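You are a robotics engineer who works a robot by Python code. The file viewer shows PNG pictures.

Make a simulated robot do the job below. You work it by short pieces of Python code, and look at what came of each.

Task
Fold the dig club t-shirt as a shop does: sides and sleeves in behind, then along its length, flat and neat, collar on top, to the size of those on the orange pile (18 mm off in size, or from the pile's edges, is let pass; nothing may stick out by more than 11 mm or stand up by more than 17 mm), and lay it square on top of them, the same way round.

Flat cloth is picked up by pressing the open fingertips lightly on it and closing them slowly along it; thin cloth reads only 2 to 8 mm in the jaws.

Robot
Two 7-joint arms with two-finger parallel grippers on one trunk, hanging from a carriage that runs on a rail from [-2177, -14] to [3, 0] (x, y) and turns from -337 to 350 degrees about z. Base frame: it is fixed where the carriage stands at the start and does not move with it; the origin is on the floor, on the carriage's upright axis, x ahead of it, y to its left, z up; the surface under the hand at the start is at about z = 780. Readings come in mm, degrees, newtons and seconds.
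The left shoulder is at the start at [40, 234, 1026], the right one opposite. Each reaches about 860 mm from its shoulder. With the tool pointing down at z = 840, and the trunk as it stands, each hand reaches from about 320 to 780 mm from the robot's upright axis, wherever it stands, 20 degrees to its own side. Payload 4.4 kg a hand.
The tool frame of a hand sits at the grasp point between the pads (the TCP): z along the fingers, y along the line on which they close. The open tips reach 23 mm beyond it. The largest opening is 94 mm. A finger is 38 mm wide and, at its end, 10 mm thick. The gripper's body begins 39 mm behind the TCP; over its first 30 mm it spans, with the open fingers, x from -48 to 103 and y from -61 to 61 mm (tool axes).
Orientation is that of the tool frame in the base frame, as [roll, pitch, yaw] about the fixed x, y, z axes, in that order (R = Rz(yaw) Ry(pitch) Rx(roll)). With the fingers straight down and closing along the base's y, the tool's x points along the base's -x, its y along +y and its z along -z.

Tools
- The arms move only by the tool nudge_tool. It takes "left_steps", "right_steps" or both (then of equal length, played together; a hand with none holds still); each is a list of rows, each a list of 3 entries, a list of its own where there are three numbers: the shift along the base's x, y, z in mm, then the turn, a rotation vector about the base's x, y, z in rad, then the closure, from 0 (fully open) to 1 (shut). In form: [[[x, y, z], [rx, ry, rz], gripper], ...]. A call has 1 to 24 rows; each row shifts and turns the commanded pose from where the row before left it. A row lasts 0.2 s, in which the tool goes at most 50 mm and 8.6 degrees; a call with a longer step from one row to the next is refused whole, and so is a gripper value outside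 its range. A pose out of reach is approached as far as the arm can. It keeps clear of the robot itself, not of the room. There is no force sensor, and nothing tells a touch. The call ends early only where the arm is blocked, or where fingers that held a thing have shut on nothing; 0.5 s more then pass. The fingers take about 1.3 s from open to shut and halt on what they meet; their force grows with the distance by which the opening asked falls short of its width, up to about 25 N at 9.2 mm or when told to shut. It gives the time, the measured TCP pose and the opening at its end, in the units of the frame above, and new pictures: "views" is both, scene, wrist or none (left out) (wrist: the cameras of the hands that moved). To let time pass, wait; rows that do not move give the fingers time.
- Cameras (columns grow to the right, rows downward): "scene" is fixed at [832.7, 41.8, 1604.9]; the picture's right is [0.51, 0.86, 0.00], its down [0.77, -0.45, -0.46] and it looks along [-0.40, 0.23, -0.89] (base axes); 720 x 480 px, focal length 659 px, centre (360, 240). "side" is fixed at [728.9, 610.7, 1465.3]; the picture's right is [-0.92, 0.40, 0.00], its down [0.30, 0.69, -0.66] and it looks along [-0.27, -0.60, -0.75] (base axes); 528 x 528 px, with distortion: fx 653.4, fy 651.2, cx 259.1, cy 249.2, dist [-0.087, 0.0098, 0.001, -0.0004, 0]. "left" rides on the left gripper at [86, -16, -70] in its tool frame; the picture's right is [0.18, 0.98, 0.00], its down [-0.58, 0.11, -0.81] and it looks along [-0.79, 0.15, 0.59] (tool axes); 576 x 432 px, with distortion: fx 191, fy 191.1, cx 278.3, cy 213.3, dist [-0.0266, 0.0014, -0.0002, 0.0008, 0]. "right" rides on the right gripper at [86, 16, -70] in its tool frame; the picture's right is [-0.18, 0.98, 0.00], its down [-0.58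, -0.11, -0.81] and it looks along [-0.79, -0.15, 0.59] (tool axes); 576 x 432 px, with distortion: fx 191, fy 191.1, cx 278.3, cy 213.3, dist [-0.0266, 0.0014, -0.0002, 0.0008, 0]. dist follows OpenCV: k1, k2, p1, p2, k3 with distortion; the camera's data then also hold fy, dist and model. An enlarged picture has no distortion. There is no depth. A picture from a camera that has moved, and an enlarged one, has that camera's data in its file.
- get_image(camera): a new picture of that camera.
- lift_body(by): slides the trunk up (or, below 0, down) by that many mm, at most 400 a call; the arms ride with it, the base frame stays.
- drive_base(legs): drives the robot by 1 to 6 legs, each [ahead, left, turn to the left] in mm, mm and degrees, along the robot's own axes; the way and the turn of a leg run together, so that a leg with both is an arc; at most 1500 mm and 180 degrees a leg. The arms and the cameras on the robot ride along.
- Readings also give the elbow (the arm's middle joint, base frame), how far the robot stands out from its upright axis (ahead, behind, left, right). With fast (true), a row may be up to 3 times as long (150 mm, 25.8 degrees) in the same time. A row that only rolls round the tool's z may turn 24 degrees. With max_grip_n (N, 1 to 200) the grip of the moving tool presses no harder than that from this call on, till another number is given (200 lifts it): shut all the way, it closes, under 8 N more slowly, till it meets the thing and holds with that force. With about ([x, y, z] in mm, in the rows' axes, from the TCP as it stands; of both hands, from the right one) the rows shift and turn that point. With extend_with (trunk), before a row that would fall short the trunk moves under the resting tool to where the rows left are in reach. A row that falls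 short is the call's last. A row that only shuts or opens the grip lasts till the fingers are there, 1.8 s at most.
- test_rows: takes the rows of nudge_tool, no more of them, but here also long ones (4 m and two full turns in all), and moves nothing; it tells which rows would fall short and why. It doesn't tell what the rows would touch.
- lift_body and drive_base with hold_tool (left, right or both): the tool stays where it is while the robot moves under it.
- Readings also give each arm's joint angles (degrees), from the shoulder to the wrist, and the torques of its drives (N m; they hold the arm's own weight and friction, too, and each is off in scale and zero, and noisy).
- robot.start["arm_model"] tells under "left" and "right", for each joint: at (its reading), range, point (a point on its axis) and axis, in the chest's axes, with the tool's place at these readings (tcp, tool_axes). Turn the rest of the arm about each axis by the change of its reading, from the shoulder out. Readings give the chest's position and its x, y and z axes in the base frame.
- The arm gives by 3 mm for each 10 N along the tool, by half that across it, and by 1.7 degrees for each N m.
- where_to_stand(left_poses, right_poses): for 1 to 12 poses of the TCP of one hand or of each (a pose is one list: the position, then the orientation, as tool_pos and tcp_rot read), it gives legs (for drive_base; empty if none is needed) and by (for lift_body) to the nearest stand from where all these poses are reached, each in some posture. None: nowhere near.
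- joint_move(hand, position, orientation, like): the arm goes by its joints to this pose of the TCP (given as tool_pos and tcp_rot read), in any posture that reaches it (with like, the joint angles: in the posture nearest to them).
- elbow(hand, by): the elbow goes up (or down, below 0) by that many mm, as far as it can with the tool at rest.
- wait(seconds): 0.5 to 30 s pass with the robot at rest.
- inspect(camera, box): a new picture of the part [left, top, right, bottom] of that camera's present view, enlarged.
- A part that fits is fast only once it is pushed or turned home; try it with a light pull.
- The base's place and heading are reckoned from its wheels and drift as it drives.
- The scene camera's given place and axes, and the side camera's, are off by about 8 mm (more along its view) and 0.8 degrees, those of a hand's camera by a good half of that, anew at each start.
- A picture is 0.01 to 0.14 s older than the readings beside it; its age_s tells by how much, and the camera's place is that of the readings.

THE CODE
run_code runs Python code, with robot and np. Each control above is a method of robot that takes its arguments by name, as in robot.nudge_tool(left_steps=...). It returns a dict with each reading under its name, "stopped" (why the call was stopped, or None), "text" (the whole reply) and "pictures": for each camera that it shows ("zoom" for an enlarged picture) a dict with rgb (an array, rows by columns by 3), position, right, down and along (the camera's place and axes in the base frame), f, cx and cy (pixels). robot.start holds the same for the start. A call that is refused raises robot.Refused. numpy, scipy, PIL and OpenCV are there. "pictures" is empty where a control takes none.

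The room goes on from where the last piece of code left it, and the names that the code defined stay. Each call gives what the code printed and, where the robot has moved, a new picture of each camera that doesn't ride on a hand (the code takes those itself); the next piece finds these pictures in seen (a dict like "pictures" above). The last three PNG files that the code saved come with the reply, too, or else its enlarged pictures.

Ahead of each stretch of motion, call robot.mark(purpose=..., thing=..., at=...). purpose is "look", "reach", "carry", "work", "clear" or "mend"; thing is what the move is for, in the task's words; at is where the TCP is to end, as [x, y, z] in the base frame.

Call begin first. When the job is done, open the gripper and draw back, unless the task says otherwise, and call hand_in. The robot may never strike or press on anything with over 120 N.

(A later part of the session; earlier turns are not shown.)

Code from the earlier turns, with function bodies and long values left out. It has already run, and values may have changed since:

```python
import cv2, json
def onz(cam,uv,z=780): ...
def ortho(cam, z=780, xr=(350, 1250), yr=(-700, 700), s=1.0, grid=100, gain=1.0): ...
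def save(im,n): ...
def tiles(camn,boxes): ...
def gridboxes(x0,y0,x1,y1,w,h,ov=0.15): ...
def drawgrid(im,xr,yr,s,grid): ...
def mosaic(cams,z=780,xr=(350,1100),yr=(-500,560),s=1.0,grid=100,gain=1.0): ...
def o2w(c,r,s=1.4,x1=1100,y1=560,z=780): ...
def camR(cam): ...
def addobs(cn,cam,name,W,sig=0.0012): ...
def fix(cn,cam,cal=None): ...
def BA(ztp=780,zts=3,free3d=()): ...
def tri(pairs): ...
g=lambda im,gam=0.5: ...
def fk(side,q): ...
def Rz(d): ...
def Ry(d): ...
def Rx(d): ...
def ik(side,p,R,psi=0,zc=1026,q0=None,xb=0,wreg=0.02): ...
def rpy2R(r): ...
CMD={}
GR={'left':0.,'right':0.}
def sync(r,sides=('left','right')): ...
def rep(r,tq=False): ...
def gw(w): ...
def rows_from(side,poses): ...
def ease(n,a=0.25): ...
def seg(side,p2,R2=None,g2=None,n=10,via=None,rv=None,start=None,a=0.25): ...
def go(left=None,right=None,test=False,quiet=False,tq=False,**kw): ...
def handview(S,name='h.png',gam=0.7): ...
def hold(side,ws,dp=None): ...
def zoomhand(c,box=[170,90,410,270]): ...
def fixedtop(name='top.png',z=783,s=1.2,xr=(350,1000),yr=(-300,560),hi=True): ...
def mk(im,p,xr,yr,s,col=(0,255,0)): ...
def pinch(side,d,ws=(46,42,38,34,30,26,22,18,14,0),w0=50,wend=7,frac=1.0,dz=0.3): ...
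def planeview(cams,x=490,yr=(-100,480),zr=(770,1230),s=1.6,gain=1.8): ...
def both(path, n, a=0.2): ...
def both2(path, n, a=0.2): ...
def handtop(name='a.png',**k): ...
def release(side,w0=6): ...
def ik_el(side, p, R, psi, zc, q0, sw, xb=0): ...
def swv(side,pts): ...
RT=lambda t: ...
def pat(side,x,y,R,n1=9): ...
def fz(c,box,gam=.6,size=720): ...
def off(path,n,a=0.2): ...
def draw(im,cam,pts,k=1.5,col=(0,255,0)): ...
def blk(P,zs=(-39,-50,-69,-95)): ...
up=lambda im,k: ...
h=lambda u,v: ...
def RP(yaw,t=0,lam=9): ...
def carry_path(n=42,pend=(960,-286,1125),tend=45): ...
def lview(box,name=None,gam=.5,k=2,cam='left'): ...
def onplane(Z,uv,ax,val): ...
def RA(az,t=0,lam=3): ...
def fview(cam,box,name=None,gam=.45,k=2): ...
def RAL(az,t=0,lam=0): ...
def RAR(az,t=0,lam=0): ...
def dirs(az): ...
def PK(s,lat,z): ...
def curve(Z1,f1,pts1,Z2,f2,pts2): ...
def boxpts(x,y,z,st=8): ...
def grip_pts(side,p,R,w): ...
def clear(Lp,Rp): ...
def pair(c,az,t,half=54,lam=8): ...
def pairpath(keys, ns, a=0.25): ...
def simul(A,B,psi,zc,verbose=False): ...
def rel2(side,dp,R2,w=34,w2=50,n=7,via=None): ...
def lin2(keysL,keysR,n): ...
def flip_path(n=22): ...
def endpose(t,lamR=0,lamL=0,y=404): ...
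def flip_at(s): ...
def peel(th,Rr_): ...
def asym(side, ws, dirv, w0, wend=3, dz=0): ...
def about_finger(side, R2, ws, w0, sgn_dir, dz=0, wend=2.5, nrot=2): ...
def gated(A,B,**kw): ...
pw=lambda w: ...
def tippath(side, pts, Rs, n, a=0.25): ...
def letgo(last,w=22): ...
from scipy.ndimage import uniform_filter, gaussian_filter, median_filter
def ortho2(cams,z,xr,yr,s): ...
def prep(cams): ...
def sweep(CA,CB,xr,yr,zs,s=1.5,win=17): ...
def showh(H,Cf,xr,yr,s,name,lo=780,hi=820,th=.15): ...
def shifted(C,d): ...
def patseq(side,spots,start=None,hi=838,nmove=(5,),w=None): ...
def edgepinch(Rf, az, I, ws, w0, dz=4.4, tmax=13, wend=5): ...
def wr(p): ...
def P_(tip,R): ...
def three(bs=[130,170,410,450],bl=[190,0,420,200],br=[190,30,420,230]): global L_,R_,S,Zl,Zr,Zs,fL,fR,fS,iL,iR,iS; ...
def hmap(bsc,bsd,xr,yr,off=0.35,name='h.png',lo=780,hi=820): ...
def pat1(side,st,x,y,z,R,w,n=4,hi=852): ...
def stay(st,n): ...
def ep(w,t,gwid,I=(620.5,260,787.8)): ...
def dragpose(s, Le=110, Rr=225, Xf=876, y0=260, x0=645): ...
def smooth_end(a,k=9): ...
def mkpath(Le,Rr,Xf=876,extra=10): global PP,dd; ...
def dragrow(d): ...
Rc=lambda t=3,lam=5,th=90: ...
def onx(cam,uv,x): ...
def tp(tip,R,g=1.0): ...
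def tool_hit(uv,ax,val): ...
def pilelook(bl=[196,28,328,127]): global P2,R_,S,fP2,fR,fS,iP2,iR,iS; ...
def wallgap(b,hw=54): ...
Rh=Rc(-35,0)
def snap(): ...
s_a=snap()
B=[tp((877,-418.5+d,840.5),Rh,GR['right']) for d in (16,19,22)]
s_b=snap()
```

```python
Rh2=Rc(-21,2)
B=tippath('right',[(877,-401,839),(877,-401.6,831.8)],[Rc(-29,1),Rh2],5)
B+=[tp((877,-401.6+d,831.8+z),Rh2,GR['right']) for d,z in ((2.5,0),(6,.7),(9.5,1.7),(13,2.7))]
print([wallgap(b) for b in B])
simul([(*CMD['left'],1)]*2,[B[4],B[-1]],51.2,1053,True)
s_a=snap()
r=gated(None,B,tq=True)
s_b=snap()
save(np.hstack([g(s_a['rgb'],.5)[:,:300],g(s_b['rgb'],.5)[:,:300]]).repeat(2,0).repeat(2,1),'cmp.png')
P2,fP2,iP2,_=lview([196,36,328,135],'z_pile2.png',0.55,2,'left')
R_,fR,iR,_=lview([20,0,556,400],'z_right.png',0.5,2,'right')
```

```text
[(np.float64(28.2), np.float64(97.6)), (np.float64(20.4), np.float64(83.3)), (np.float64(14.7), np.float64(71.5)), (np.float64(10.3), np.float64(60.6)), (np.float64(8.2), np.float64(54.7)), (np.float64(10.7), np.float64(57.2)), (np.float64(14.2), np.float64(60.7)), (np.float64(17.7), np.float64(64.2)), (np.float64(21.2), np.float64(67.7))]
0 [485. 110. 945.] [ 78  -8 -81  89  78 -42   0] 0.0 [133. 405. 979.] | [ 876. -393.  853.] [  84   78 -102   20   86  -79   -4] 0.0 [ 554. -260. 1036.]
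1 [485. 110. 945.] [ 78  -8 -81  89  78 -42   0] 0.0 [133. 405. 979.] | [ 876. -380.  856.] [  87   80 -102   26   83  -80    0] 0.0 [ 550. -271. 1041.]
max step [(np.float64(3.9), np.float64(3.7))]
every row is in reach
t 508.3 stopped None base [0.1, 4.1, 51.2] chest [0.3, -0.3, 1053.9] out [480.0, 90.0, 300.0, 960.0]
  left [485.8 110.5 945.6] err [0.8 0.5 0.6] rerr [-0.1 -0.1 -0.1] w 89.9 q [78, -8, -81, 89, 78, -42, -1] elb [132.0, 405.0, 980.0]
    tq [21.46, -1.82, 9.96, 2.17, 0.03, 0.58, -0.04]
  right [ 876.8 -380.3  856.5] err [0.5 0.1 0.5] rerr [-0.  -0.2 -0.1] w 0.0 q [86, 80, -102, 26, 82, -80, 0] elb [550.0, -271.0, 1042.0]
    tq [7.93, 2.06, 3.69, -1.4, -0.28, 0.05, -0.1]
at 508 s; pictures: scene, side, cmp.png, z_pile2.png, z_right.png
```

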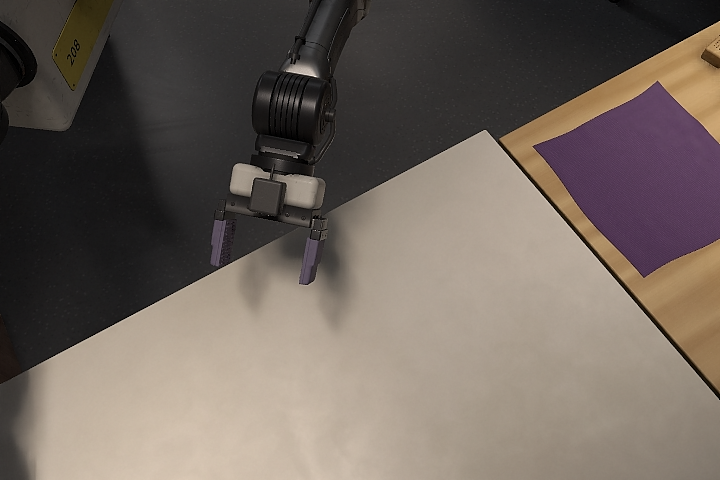

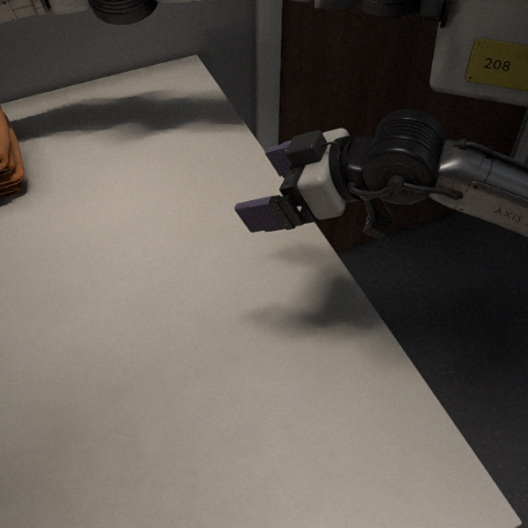

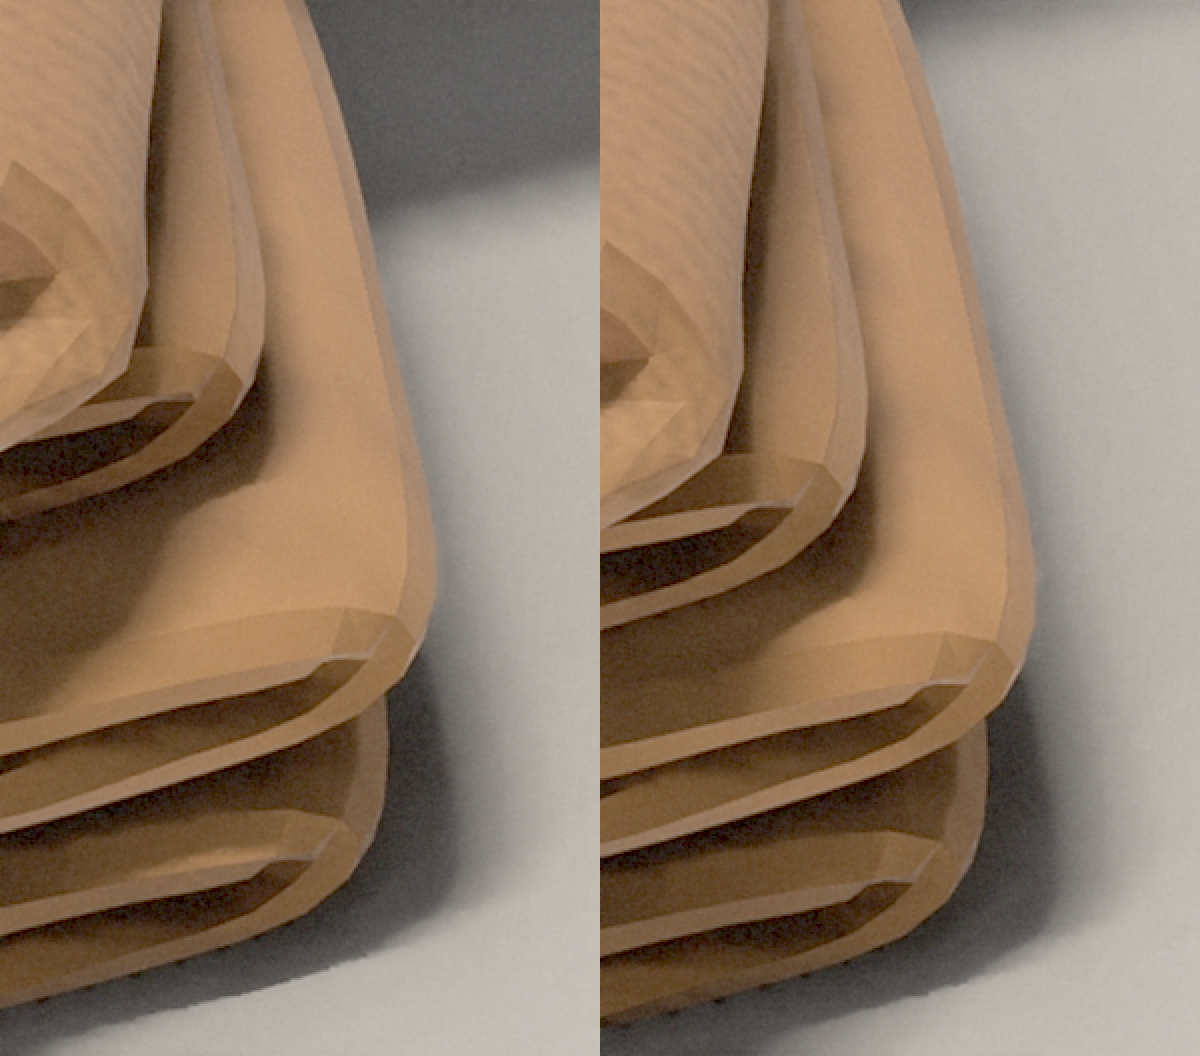

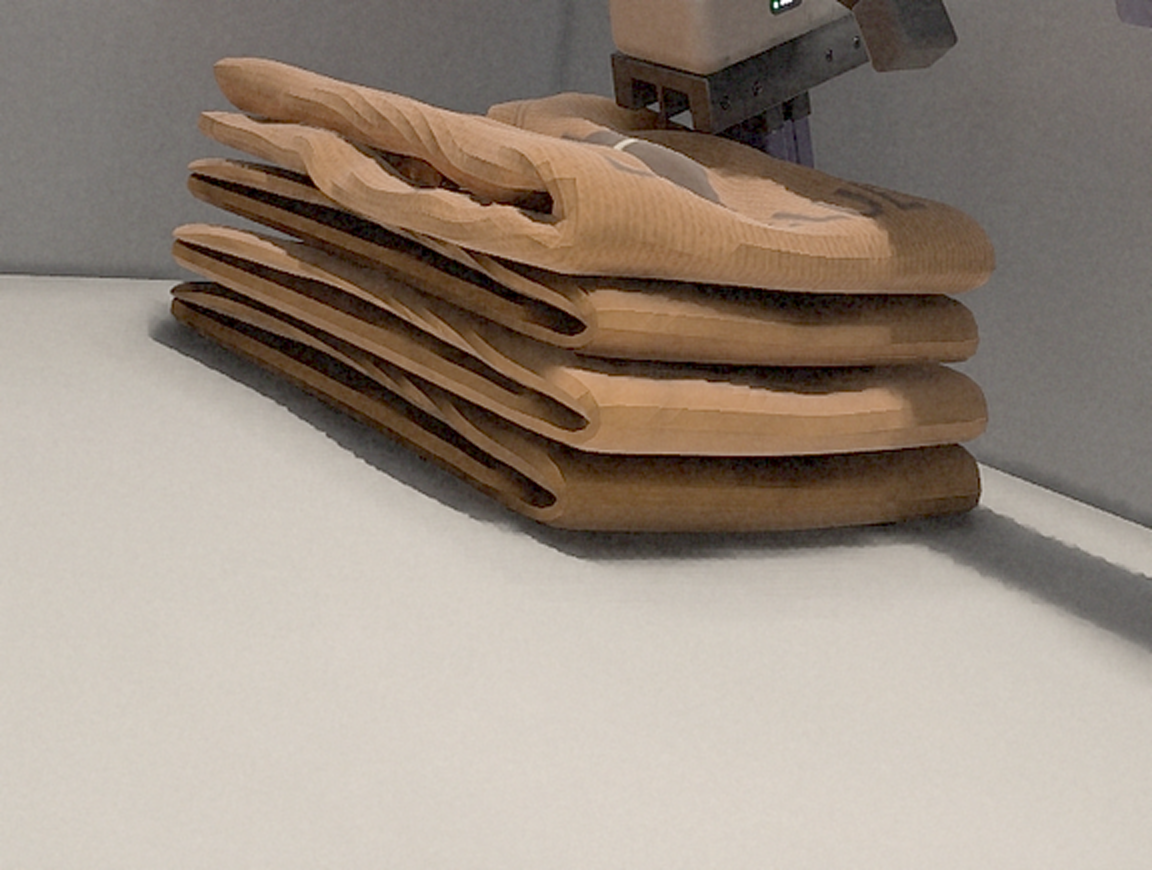

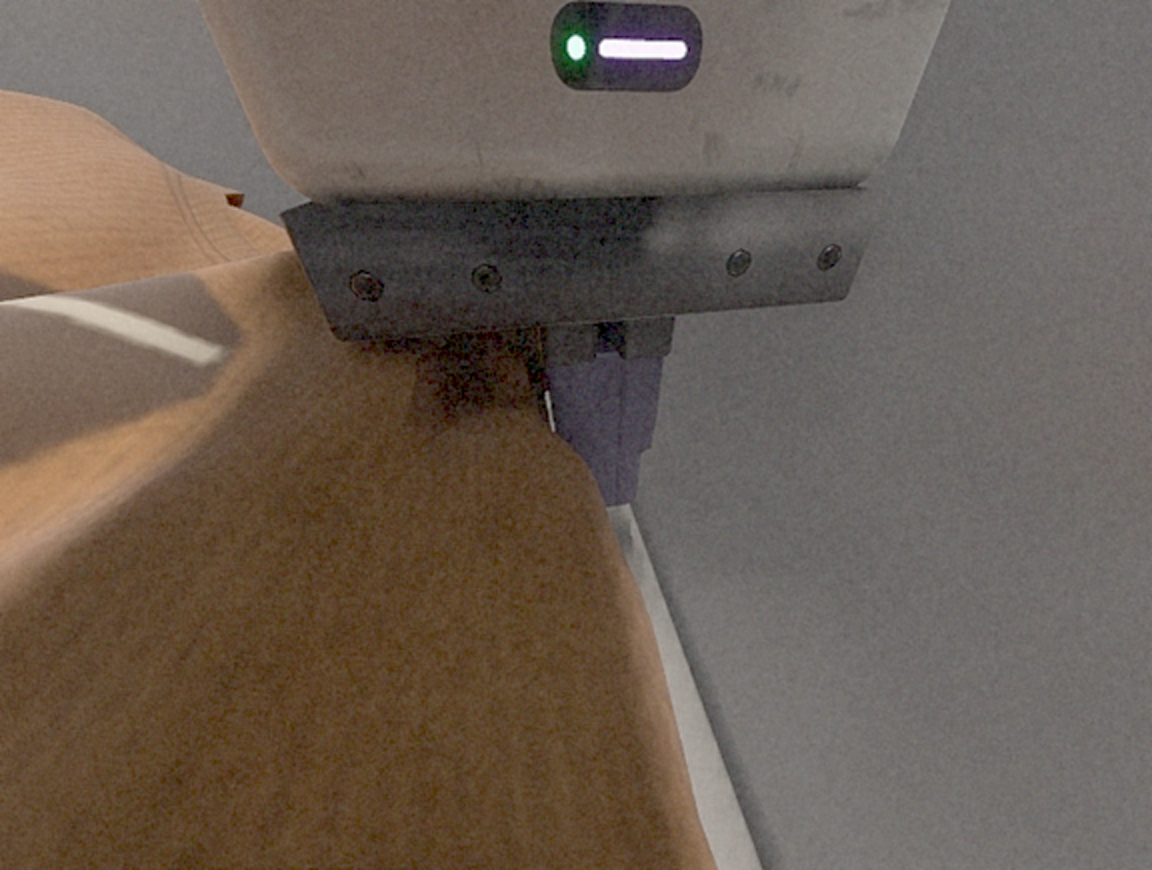

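```python
B=[tp((877,-401.6+d,831.8+z),Rh2,GR['right']) for d,z in ((15.5,3.4),(18,4.2),(18,4.2))]
B+=[tp((877,y,z),Rh2,GR['right']) for y,z in ((-387,838),(-392,848),(-394,864),(-392,884))]
B+=seg('right',[828,-318,985],Rc(-3,0),gw(92),n=9,start=B[-1],via=[868,-375,965],a=.3)
print([wallgap(b) for b in B])
r=gated(None,B[:3],tq=True)
robot.mark(purpose='clear',thing='orange pile',at=[828,-318,985])
r=gated(None,B[3:],tq=True)
P2,fP2,iP2,_=lview([196,36,328,135],'z_pile2.png',0.55,2,'left')
R_,fR,iR,_=lview([130,0,450,240],'z_right.png',0.55,2,'right')
T1=prep([fix('right',k) for k in tiles('right',gridboxes(170,0,420,190,130,98))])
S,fS,iS,_=fview('side',[0,70,150,220],'z_side.png',0.55,2)
```

```text
[(np.float64(23.7), np.float64(70.2)), (np.float64(26.2), np.float64(72.7)), (np.float64(26.2), np.float64(72.7)), (np.float64(22.8), np.float64(69.3)), (np.float64(17.8), np.float64(64.3)), (np.float64(15.8), np.float64(62.3)), (np.float64(17.8), np.float64(64.3)), (np.float64(17.9), np.float64(62.6)), (np.float64(18.9), np.float64(59.7)), (np.float64(21.9), np.float64(57.1)), (np.float64(27.0), np.float64(56.3)), (np.float64(34.1), np.float64(57.3)), (np.float64(43.2), np.float64(60.2)), (np.float64(51.9), np.float64(65.0)), (np.float64(56.6), np.float64(69.5)), (np.float64(59.1), np.float64(71.9))]
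max step [(np.float64(2.6), np.float64(0.0))]
every row is in reach
t 509.0 stopped None base [0.1, 4.1, 51.2] chest [0.1, -0.3, 1053.9] out [480.0, 90.0, 300.0, 960.0]
  left [485.6 110.4 945.6] err [0.6 0.4 0.6] rerr [-0.1 -0.1 -0.1] w 89.9 q [78, -8, -81, 89, 78, -42, -1] elb [132.0, 405.0, 980.0]
    tq [21.03, -2.02, 9.11, 2.04, -0.06, 0.56, -0.02]
  right [ 876.4 -376.   858.1] err [ 0.1 -0.6  0.6] rerr [-0.  -0.2 -0.1] w 0.0 q [87, 81, -102, 28, 82, -80, 1] elb [548.0, -274.0, 1043.0]
    tq [7.41, 1.6, 4.09, -1.26, -0.25, 0.14, -0.16]
max step [(np.float64(20.1), np.float64(2.6))]
every row is in reach
t 512.1 stopped None base [0.1, 4.1, 51.2] chest [-0.0, -0.1, 1053.9] out [480.0, 90.0, 300.0, 900.0]
  left [485.4 110.7 945.5] err [0.4 0.7 0.5] rerr [-0.1 -0.1 -0.1] w 89.9 q [78, -8, -81, 89, 78, -42, -1] elb [132.0, 405.0, 980.0]
    tq [21.37, -1.74, 9.44, 2.36, -0.04, 0.5, 0.02]
  right [ 827.4 -318.   985.1] err [-0.6  0.   0.1] rerr [-0.1  0.1 -0.1] w 91.8 q [109, 91, -88, 52, 73, -107, 9] elb [513.0, -335.0, 1062.0]
    tq [5.5, -7.49, 6.58, 1.57, -0.18, -0.04, -0.24]
at 512 s; pictures: scene, side, z_pile2.png, z_right.png, z_side.png
```

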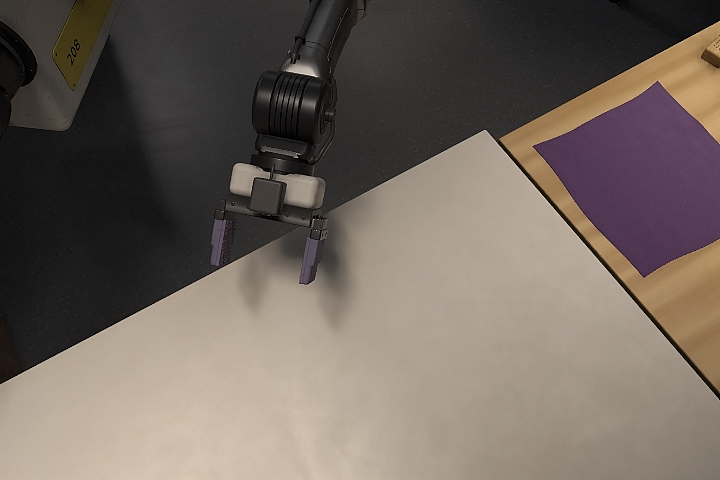

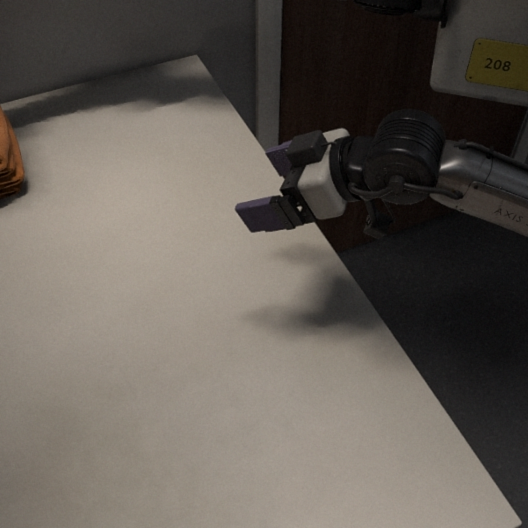

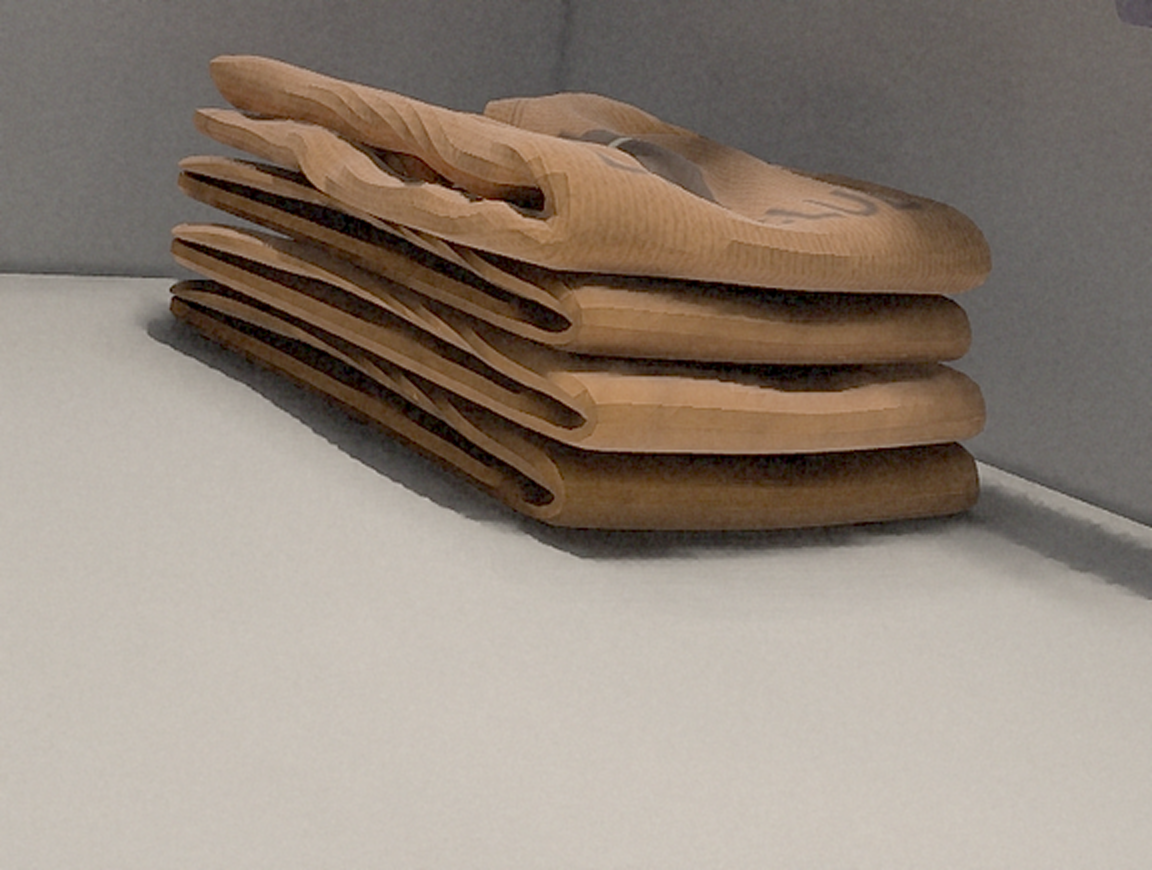

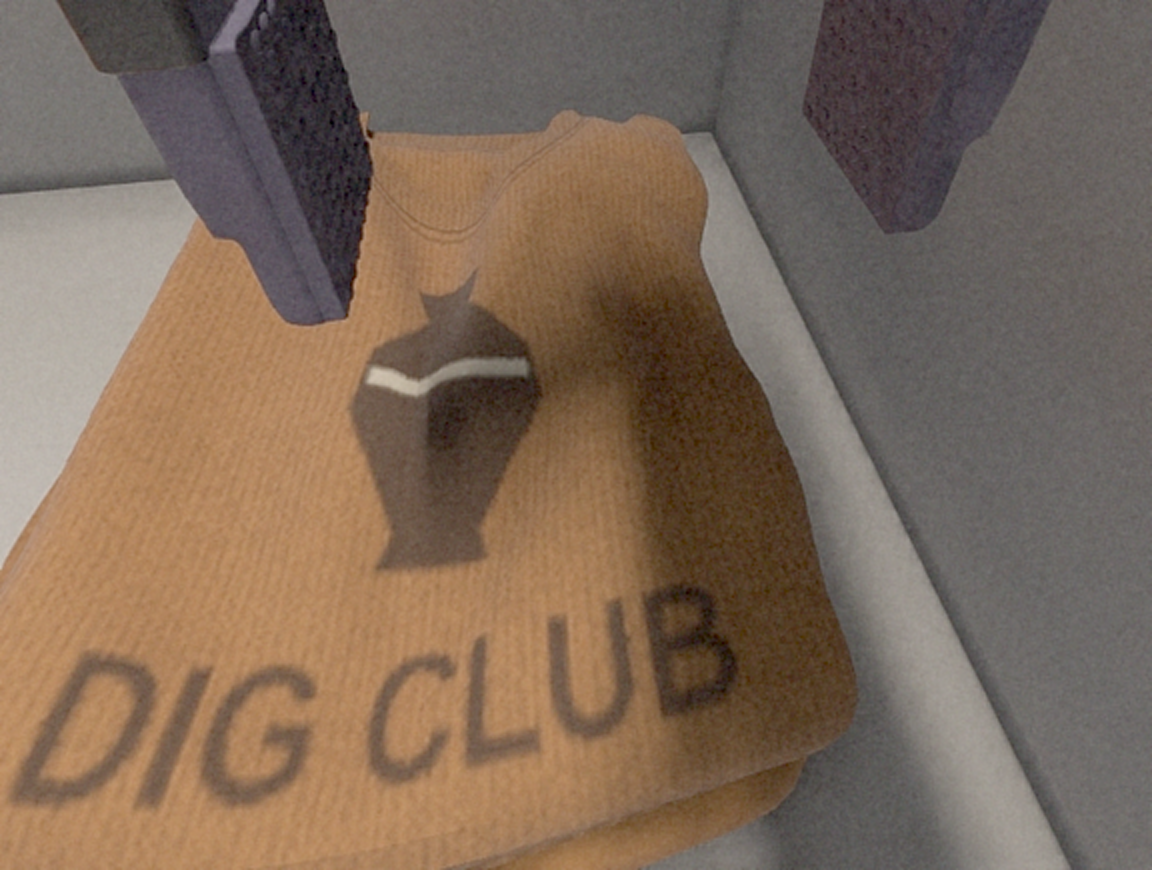

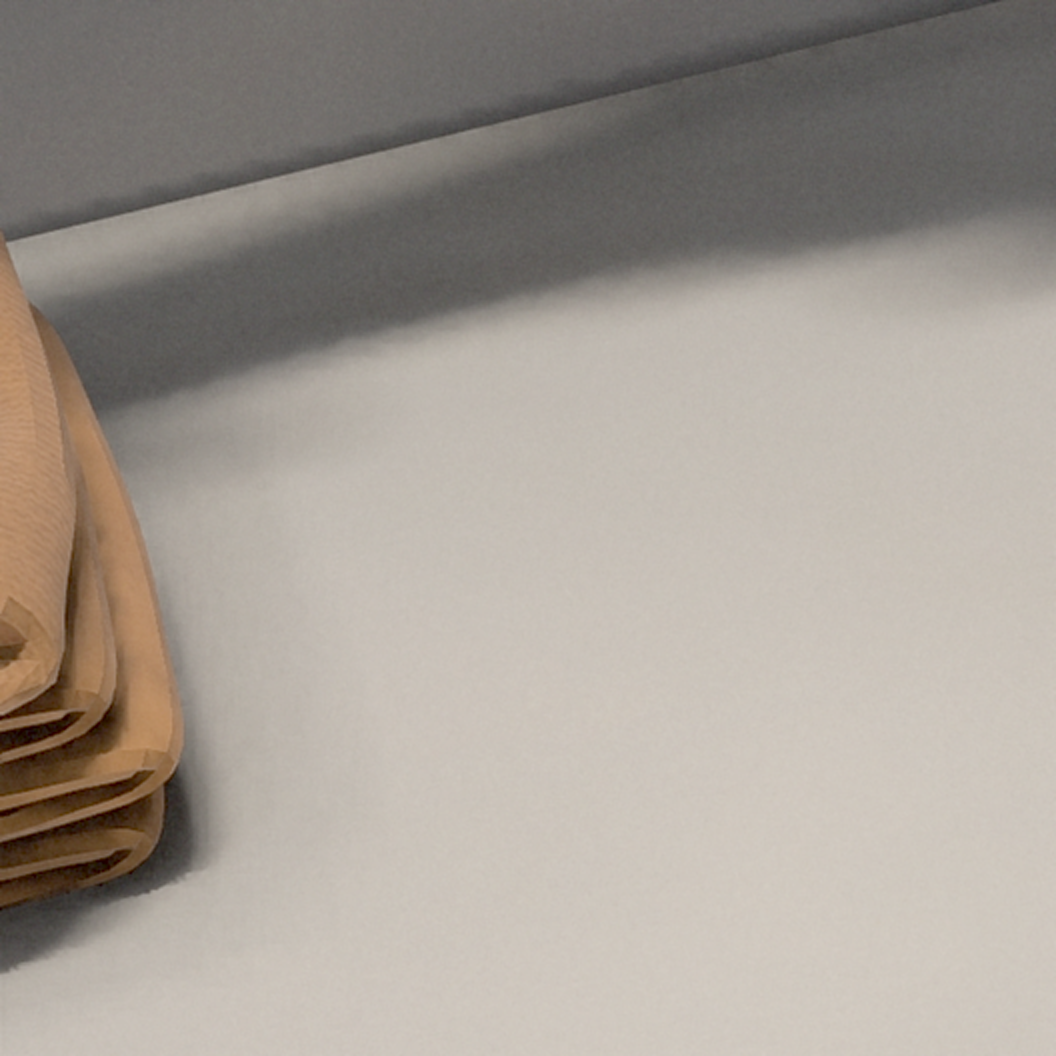

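```python
robot.mark(purpose='reach',thing='folded dig club t-shirt (left side, to pat it flat)',at=[828,-240,985])
B=seg('right',[828,-240,985],Rc(-3,0),n=6)
r=gated(None,B)
R2_,fR2,iR2,_=lview([110,0,430,240],'z_right.png',0.55,2,'right')
T2=prep([fix('right',k) for k in tiles('right',gridboxes(130,0,380,190,130,98))])
xr2,yr2=(735,1035),(-410,-140)
H,Cf=sweep(T1,T2,xr2,yr2,np.arange(838,900,1.0),1.0,21)
showh(H,Cf,xr2,yr2,1.0,'h.png',845,885,.15)
```

```text
max step [(np.float64(15.7), np.float64(0.0))]
every row is in reach
t 513.7 stopped None base [0.1, 4.1, 51.2] chest [-0.0, 0.0, 1053.9] out [480.0, 90.0, 300.0, 850.0]
  left [485.5 110.7 945.6] err [0.5 0.7 0.6] rerr [-0.  -0.1 -0.1] w 89.9 q [78, -8, -81, 89, 78, -42, -1] elb [132.0, 405.0, 980.0]
  right [ 828.1 -240.   985. ] err [0.1 0.  0. ] rerr [-0.1  0.2 -0.1] w 91.8 q [106, 88, -88, 60, 79, -106, 21] elb [524.0, -318.0, 1066.0]
at 514 s; pictures: scene, side, z_right.png, h.png
```

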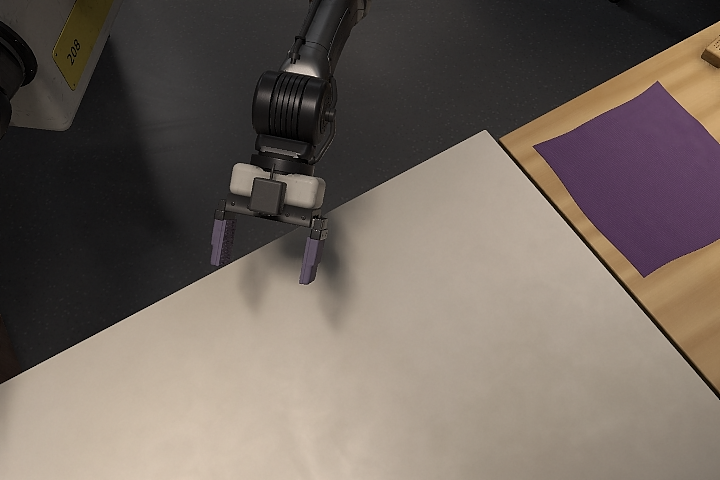

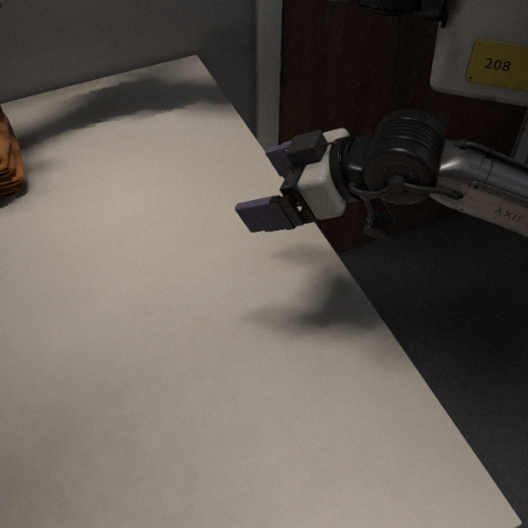

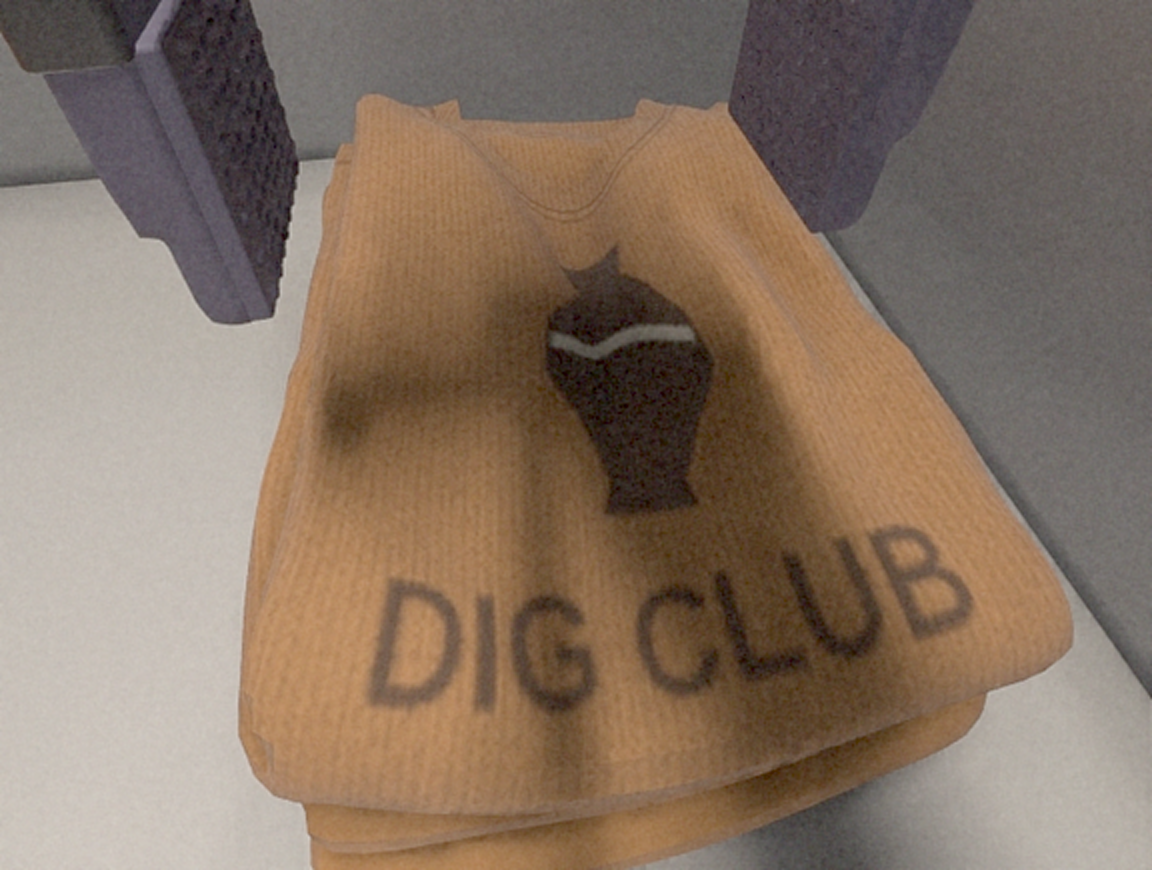

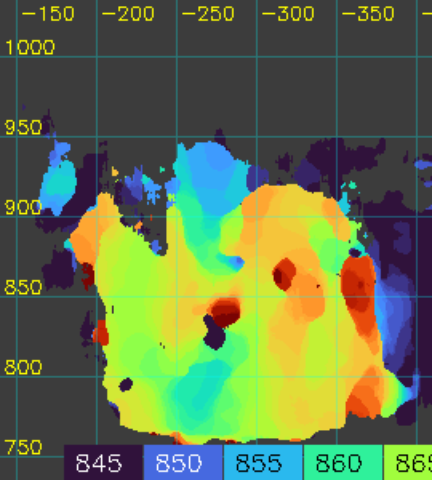

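```python
T1b=T1+prep([dict(R_)]); T2b=prep([fix('right',k) for k in tiles('right',gridboxes(130,0,380,225,130,98))])
H,Cf=sweep(T1b,T2b,xr2,yr2,np.arange(838,900,1.0),1.0,25)
def showh2(H,Cf,xr,yr,s,name,lo,hi,th,k=3):
    im=cv2.applyColorMap(np.clip((median_filter(H,7)-lo)/(hi-lo)*255,0,255).astype(np.uint8),cv2.COLORMAP_TURBO)[...,::-1].copy(); im[Cf<th]=60
    im=cv2.resize(im,None,fx=k,fy=k,interpolation=cv2.INTER_NEAREST); im=drawgrid(im,xr,yr,s/k,50)
    for i,z in enumerate(range(lo,hi+1,5)):
        c=cv2.applyColorMap(np.uint8([[(z-lo)/(hi-lo)*255]]),cv2.COLORMAP_TURBO)[0,0,::-1]
        cv2.rectangle(im,(40+i*50,im.shape[0]-22),(88+i*50,im.shape[0]),[int(v) for v in c],-1); cv2.putText(im,str(z),(46+i*50,im.shape[0]-6),0,.5,(255,255,255) if i in(0,1,8) else (0,0,0),1)
    save(im,name)
showh2(H,Cf,xr2,yr2,1.0,'h.png',845,885,.12)
for nm,a,b in [('L neck',(366,115),(457,100)),('R neck',(572,112),(643,100)),('R shoulder',(640,116),(725,104)),('collar bottom',(450,237),(563,215)),('R fold corner',(850,725),(1070,650))]:
    X,e=tri([(R_,fR(*a)),(R2_,fR2(*b))]); print(nm,X.round(),e)
print('L shoulder',tri([(R2_,fR2(358,100)),(P2,fP2(210,65))]))
print('L hem',tri([(R2_,fR2(340,145)),(P2,fP2(194,118))]))
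print('L fold',tri([(R2_,fR2(262,775)),(P2,fP2(560,215))]),tri([(S,fS(55,660)),(P2,fP2(562,225))]))
print('R neck L',tri([(R2_,fR2(643,100)),(P2,fP2(487,103))]))
print('pile top NL',tri([(S,fS(112,702)),(P2,fP2(582,320))]),'mid',tri([(S,fS(178,760)),(P2,fP2(594,412))]))
```

```text
L neck [1002. -236.  859.] [0.6, 0.6]
R neck [1004. -335.  849.] [0.2, 0.2]
R shoulder [ 968. -362.  871.] [0.1, 0.1]
collar bottom [ 929. -275.  849.] [0.4, 0.4]
R fold corner [ 763. -365.  858.] [0.0, 0.0]
L shoulder (array([ 995.11078393, -190.79985922,  867.81947077]), [1.0, 1.0])
L hem (array([ 984.45993034, -181.30255505,  849.99598552]), [1.4, 1.4])
L fold (array([ 774.93742699, -178.10573624,  857.64147486]), [1.1, 1.1]) (array([ 774.45710396, -178.47521919,  853.61605217]), [1.9, 1.9])
R neck L (array([ 982.89549675, -325.8613586 ,  866.01018821]), [0.1, 0.1])
pile top NL (array([ 767.73309581, -184.925446  ,  832.63034925]), [0.6, 0.6]) mid (array([ 759.18248024, -184.64039799,  813.14008176]), [0.5, 0.5])
at 514 s; pictures: h.png
```

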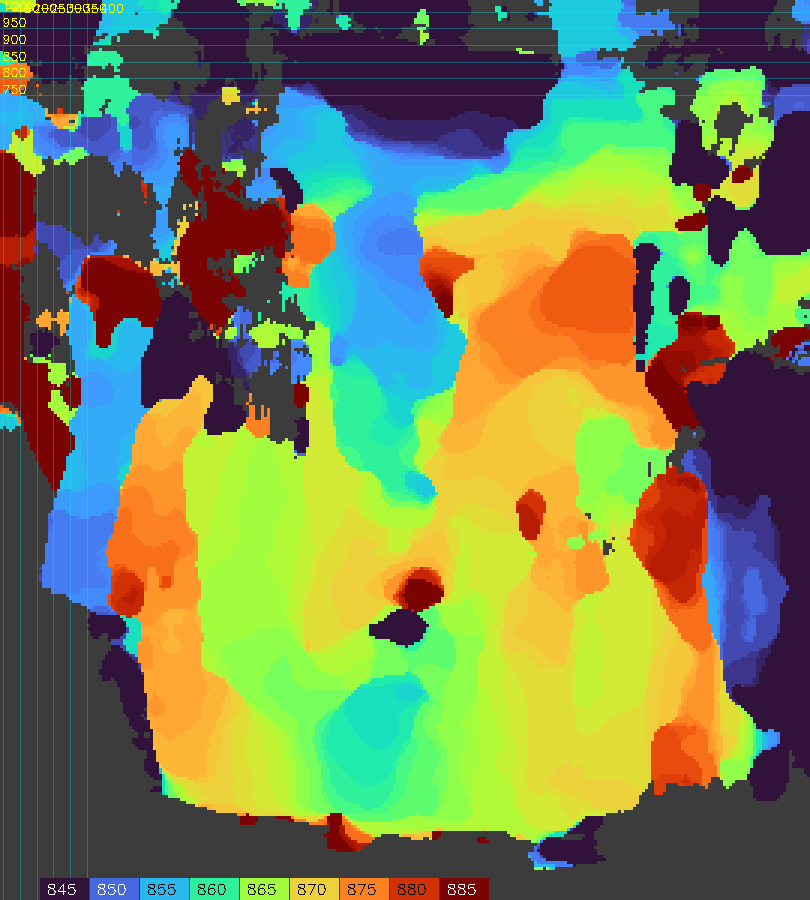

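```python
def pat2(st,x,y,lam,w=92,n=4,z0=851.5,hi=889,via=None):
    R=Rc(0,lam); z=z0+17*np.sin(np.radians(lam))
    top=tp((x,y,hi+z-z0),R,gw(w))
    m=seg('right',top[0],R,gw(w),n=n,start=st,via=via if via is not None else (top[0]+st[0])/2+[0,0,6],a=.3)
    return m+[tp((x,y,zz),R,gw(w)) for zz in (z+21,z+7,z,z,z+14,z+35)]
sR=(*CMD['right'],GR['right'])
c1=pat2(sR,792,-249,0,n=5,via=[800,-248,950]); c2=pat2(c1[-1],868,-249,2,n=4); c3=pat2(c2[-1],955,-251,18,n=5)
c4=pat2(c3[-1],938,-300,17,n=3); c5=pat2(c4[-1],862,-303,3,n=5); c6=pat2(c5[-1],792,-303,0,n=4)
simul([(*CMD['left'],1)]*6,[c[-3] for c in (c1,c2,c3,c4,c5,c6)],51.2,1053,True)
print(min(wallgap(b)[0] for b in c4+c5+c6))
robot.mark(purpose='work',thing='folded dig club t-shirt (pat it flat on the pile)',at=[868,-249,875])
r=gated(None,c1+c2,tq=True)
P2,fP2,iP2,_=lview([196,36,328,135],'z_pile2.png',0.55,2,'left')
```

```text
0 [485. 110. 945.] [ 78  -8 -81  89  78 -42   0] 0.0 [133. 405. 979.] | [ 792. -249.  874.] [ 101   98 -101   73   89  -89   27] 0.0 [ 487. -367. 1043.]
1 [485. 110. 945.] [ 78  -8 -81  89  78 -42   0] 0.0 [133. 405. 979.] | [ 867. -249.  875.] [  97   84 -102   47   94  -85   14] 0.0 [ 538. -295. 1055.]
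2 [485. 110. 945.] [ 78  -8 -81  89  78 -42   0] 0.0 [133. 405. 979.] | [ 948. -251.  879.] [ 88  67 -97  11 100 -69  -5] 0.6 [ 576. -191. 1043.]
3 [485. 110. 945.] [ 78  -8 -81  89  78 -42   0] 0.0 [133. 405. 979.] | [ 931. -300.  878.] [ 89  75 -97  18 100 -70  -6] 0.0 [ 563. -237. 1046.]
4 [485. 110. 945.] [ 78  -8 -81  89  78 -42   0] 0.0 [133. 405. 979.] | [ 861. -303.  875.] [ 92  88 -96  45  92 -84   8] 0.0 [ 526. -316. 1051.]
5 [485. 110. 945.] [ 78  -8 -81  89  78 -42   0] 0.0 [133. 405. 979.] | [ 792. -303.  874.] [ 91 101 -94  69  91 -88  19] 0.0 [ 475. -380. 1050.]
72.0
max step [(np.float64(24.1), np.float64(0.8))]
every row is in reach
t 518.4 stopped None base [0.1, 4.1, 51.2] chest [0.1, 0.0, 1053.9] out [480.0, 90.0, 300.0, 880.0]
  left [485.6 110.7 945.6] err [0.6 0.7 0.6] rerr [-0.1 -0.1 -0.1] w 89.9 q [78, -8, -81, 89, 78, -42, -1] elb [132.0, 405.0, 980.0]
    tq [21.54, -1.86, 9.14, 2.12, 0.04, 0.58, -0.03]
  right [ 867.6 -249.   910.6] err [0.4 0.  0.5] rerr [0.2 0.2 0. ] w 91.8 q [94, 84, -91, 46, 88, -91, 13] elb [539.0, -294.0, 1058.0]
    tq [9.15, -1.82, 6.54, -0.16, -0.24, 0.0, -0.24]
at 518 s; pictures: scene, side, z_pile2.png
```

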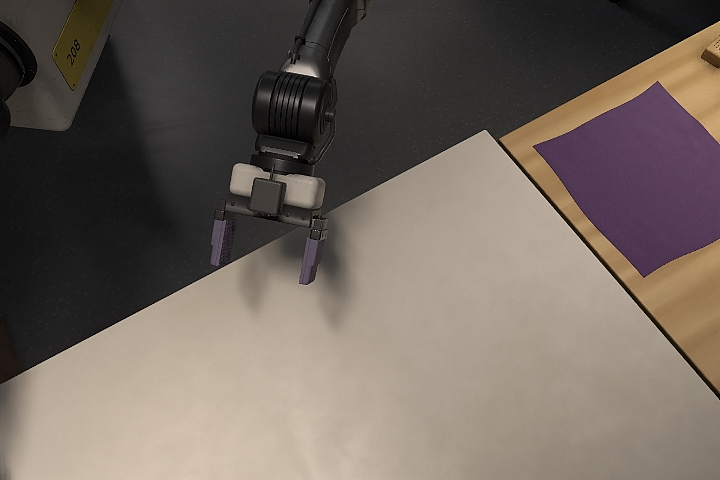

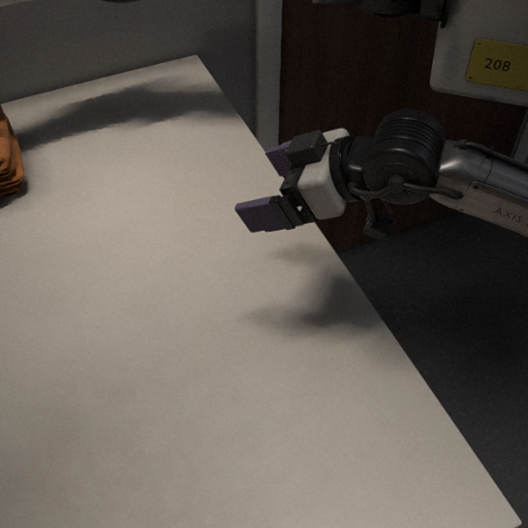

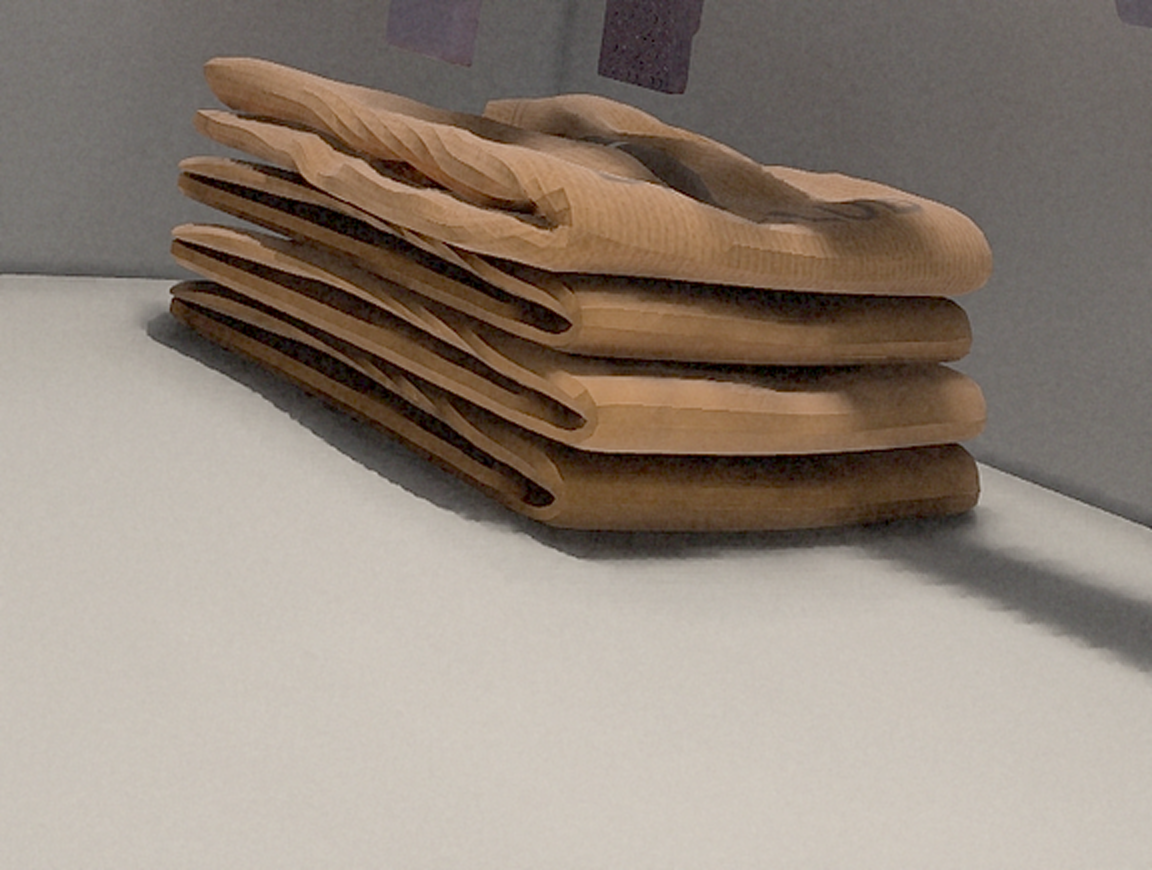

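```python
def pat2(st,x,y,lam,w=92,n=4,z0=851.5,hi=889,via=None):
    R=Rc(0,lam); z=z0+17*abs(np.sin(np.radians(lam)))
    top=tp((x,y,hi+z-z0),R,gw(w))
    m=seg('right',top[0],R,gw(w),n=n,start=st,via=via if via is not None else (top[0]+st[0])/2+[0,0,6],a=.3)
    return m+[tp((x,y,zz),R,gw(w)) for zz in (z+21,z+7,z,z,z+14,z+35)]
sR=(*CMD['right'],GR['right'])
c3=pat2(sR,962,-251,25,n=6); c4=pat2(c3[-1],944,-295,23,n=4)
o=simul([(*CMD['left'],1)]*len(c3+c4),c3+c4,51.2,1053); print('elbow y min',o[:,2].min().round(),'j4 min',o[:,4].min().round(),'err',o[:,1].max().round(1))
cam_low=min((b[0]+b[1]@np.array([104,16,-48]))[2] for b in c3+c4); print('camera lowest',cam_low.round())
if o[:,2].min()>-345 and cam_low>876:
    robot.mark(purpose='work',thing='folded dig club t-shirt (pat it flat on the pile)',at=[935,-295,879])
    r=gated(None,c3+c4,tq=True)
    P2,fP2,iP2,_=lview([196,36,328,135],'z_pile2.png',0.55,2,'left')
```

```text
elbow y min -292.0 j4 min 32.0 err 0.0
camera lowest 879.0
max step [(np.float64(21.0), np.float64(4.8))]
every row is in reach
t 523.1 stopped None base [0.1, 4.1, 51.2] chest [0.3, -0.2, 1053.8] out [480.0, 90.0, 300.0, 970.0]
  left [485.7 110.4 945.6] err [0.7 0.4 0.6] rerr [-0.1 -0.1 -0.2] w 89.9 q [78, -8, -81, 89, 78, -42, -1] elb [132.0, 405.0, 980.0]
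    tq [21.22, -2.04, 9.48, 2.33, 0.05, 0.53, 0.05]
  right [ 935.1 -295.2  914.9] err [ 0.1 -0.2  0.6] rerr [ 0.  -0.1  0.2] w 91.8 q [92, 82, -91, 34, 87, -68, 3] elb [545.0, -282.0, 1057.0]
    tq [8.26, -1.04, 5.26, -0.28, -0.15, 0.43, -0.21]
at 523 s; pictures: scene, side, z_pile2.png
```

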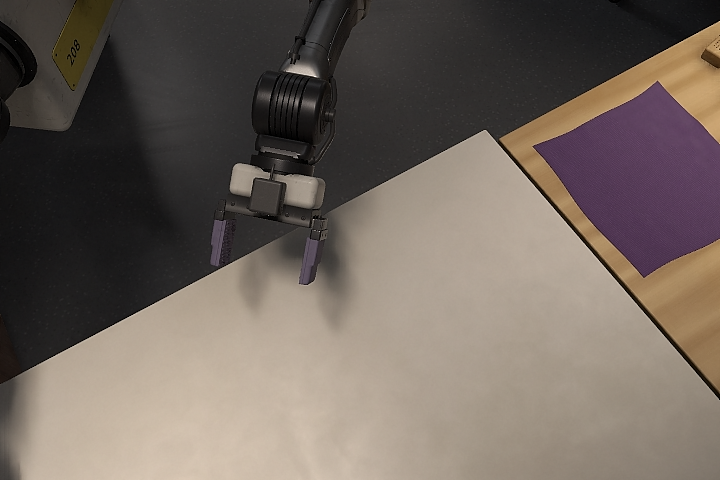

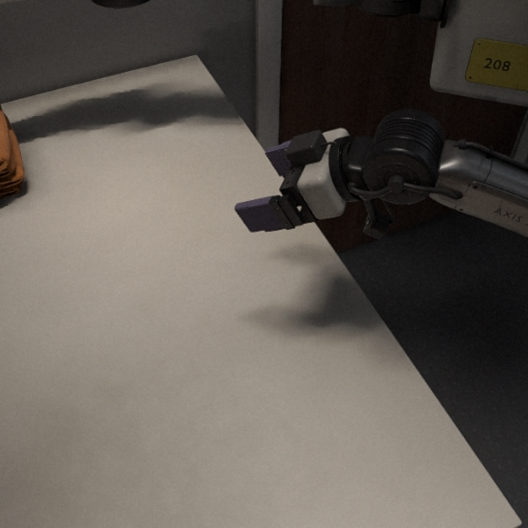

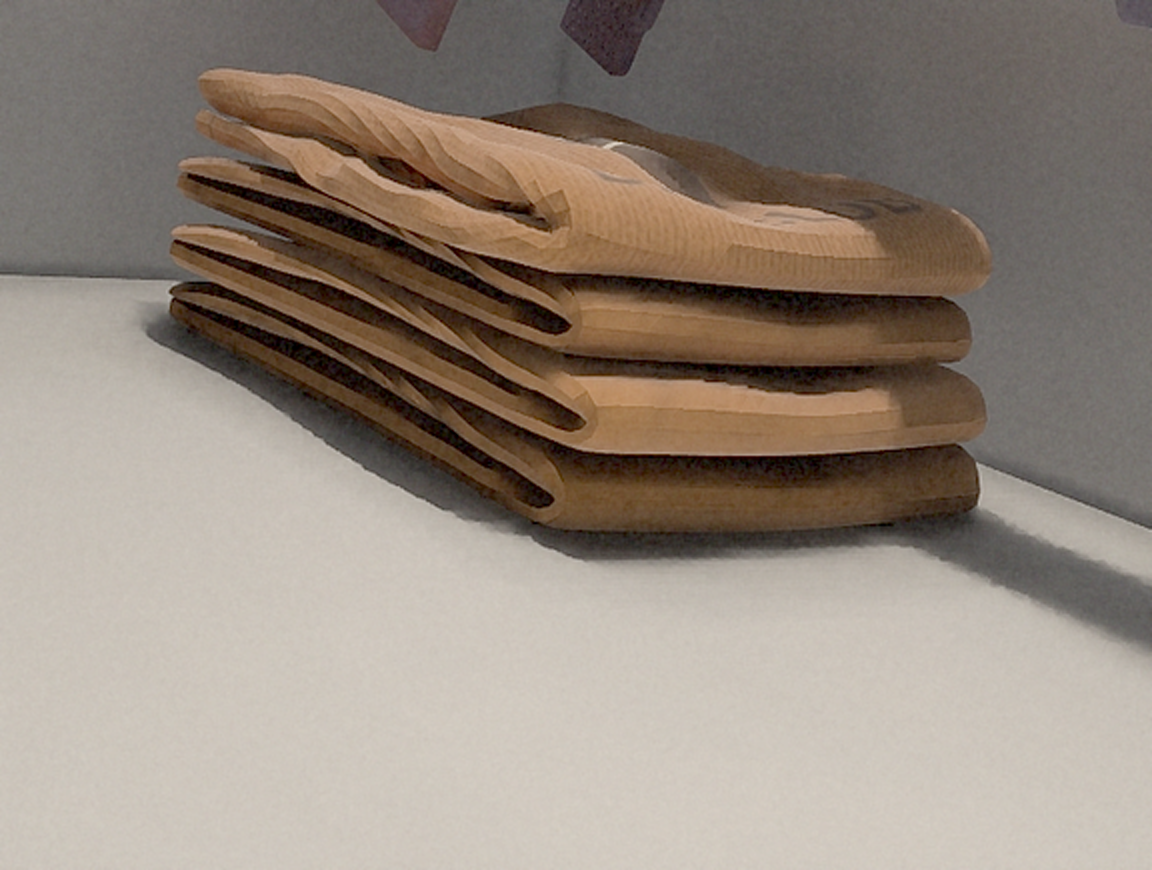

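```python
sR=(*CMD['right'],GR['right'])
c5=pat2(sR,878,-303,4,n=5); c6=pat2(c5[-1],800,-302,-15,n=6)
o=simul([(*CMD['left'],1)]*len(c5+c6),c5+c6,51.2,1053); print('elbow y min',o[:,2].min().round(),'j4 min',o[:,4].min().round(),'err',o[:,1].max().round(1), min(wallgap(b)[0] for b in c5+c6))
if o[:,2].min()>-345:
    robot.mark(purpose='work',thing='folded dig club t-shirt (pat it flat on the pile)',at=[806,-302,878])
    r=gated(None,c5+c6,tq=True)
    P2,fP2,iP2,_=lview([196,36,328,135],'z_pile2.png',0.55,2,'left')
```

```text
elbow y min -322.0 j4 min 35.0 err 0.0 72.0
max step [(np.float64(21.0), np.float64(4.8))]
every row is in reach
t 528.1 stopped None base [0.1, 4.1, 51.2] chest [0.2, -0.1, 1053.9] out [480.0, 90.0, 300.0, 910.0]
  left [485.7 110.6 945.6] err [0.7 0.6 0.6] rerr [-0.  -0.1 -0.1] w 89.9 q [78, -8, -81, 89, 78, -42, -1] elb [132.0, 405.0, 980.0]
    tq [21.15, -1.45, 9.85, 2.1, 0.07, 0.49, 0.05]
  right [ 806.3 -302.1  913.9] err [ 0.3 -0.1  0.8] rerr [ 0.1 -0.1  0.1] w 91.8 q [90, 89, -86, 47, 90, -108, 9] elb [522.0, -322.0, 1056.0]
    tq [6.01, 0.87, 5.95, 0.08, -0.06, -0.31, -0.2]
at 528 s; pictures: scene, side, z_pile2.png
```

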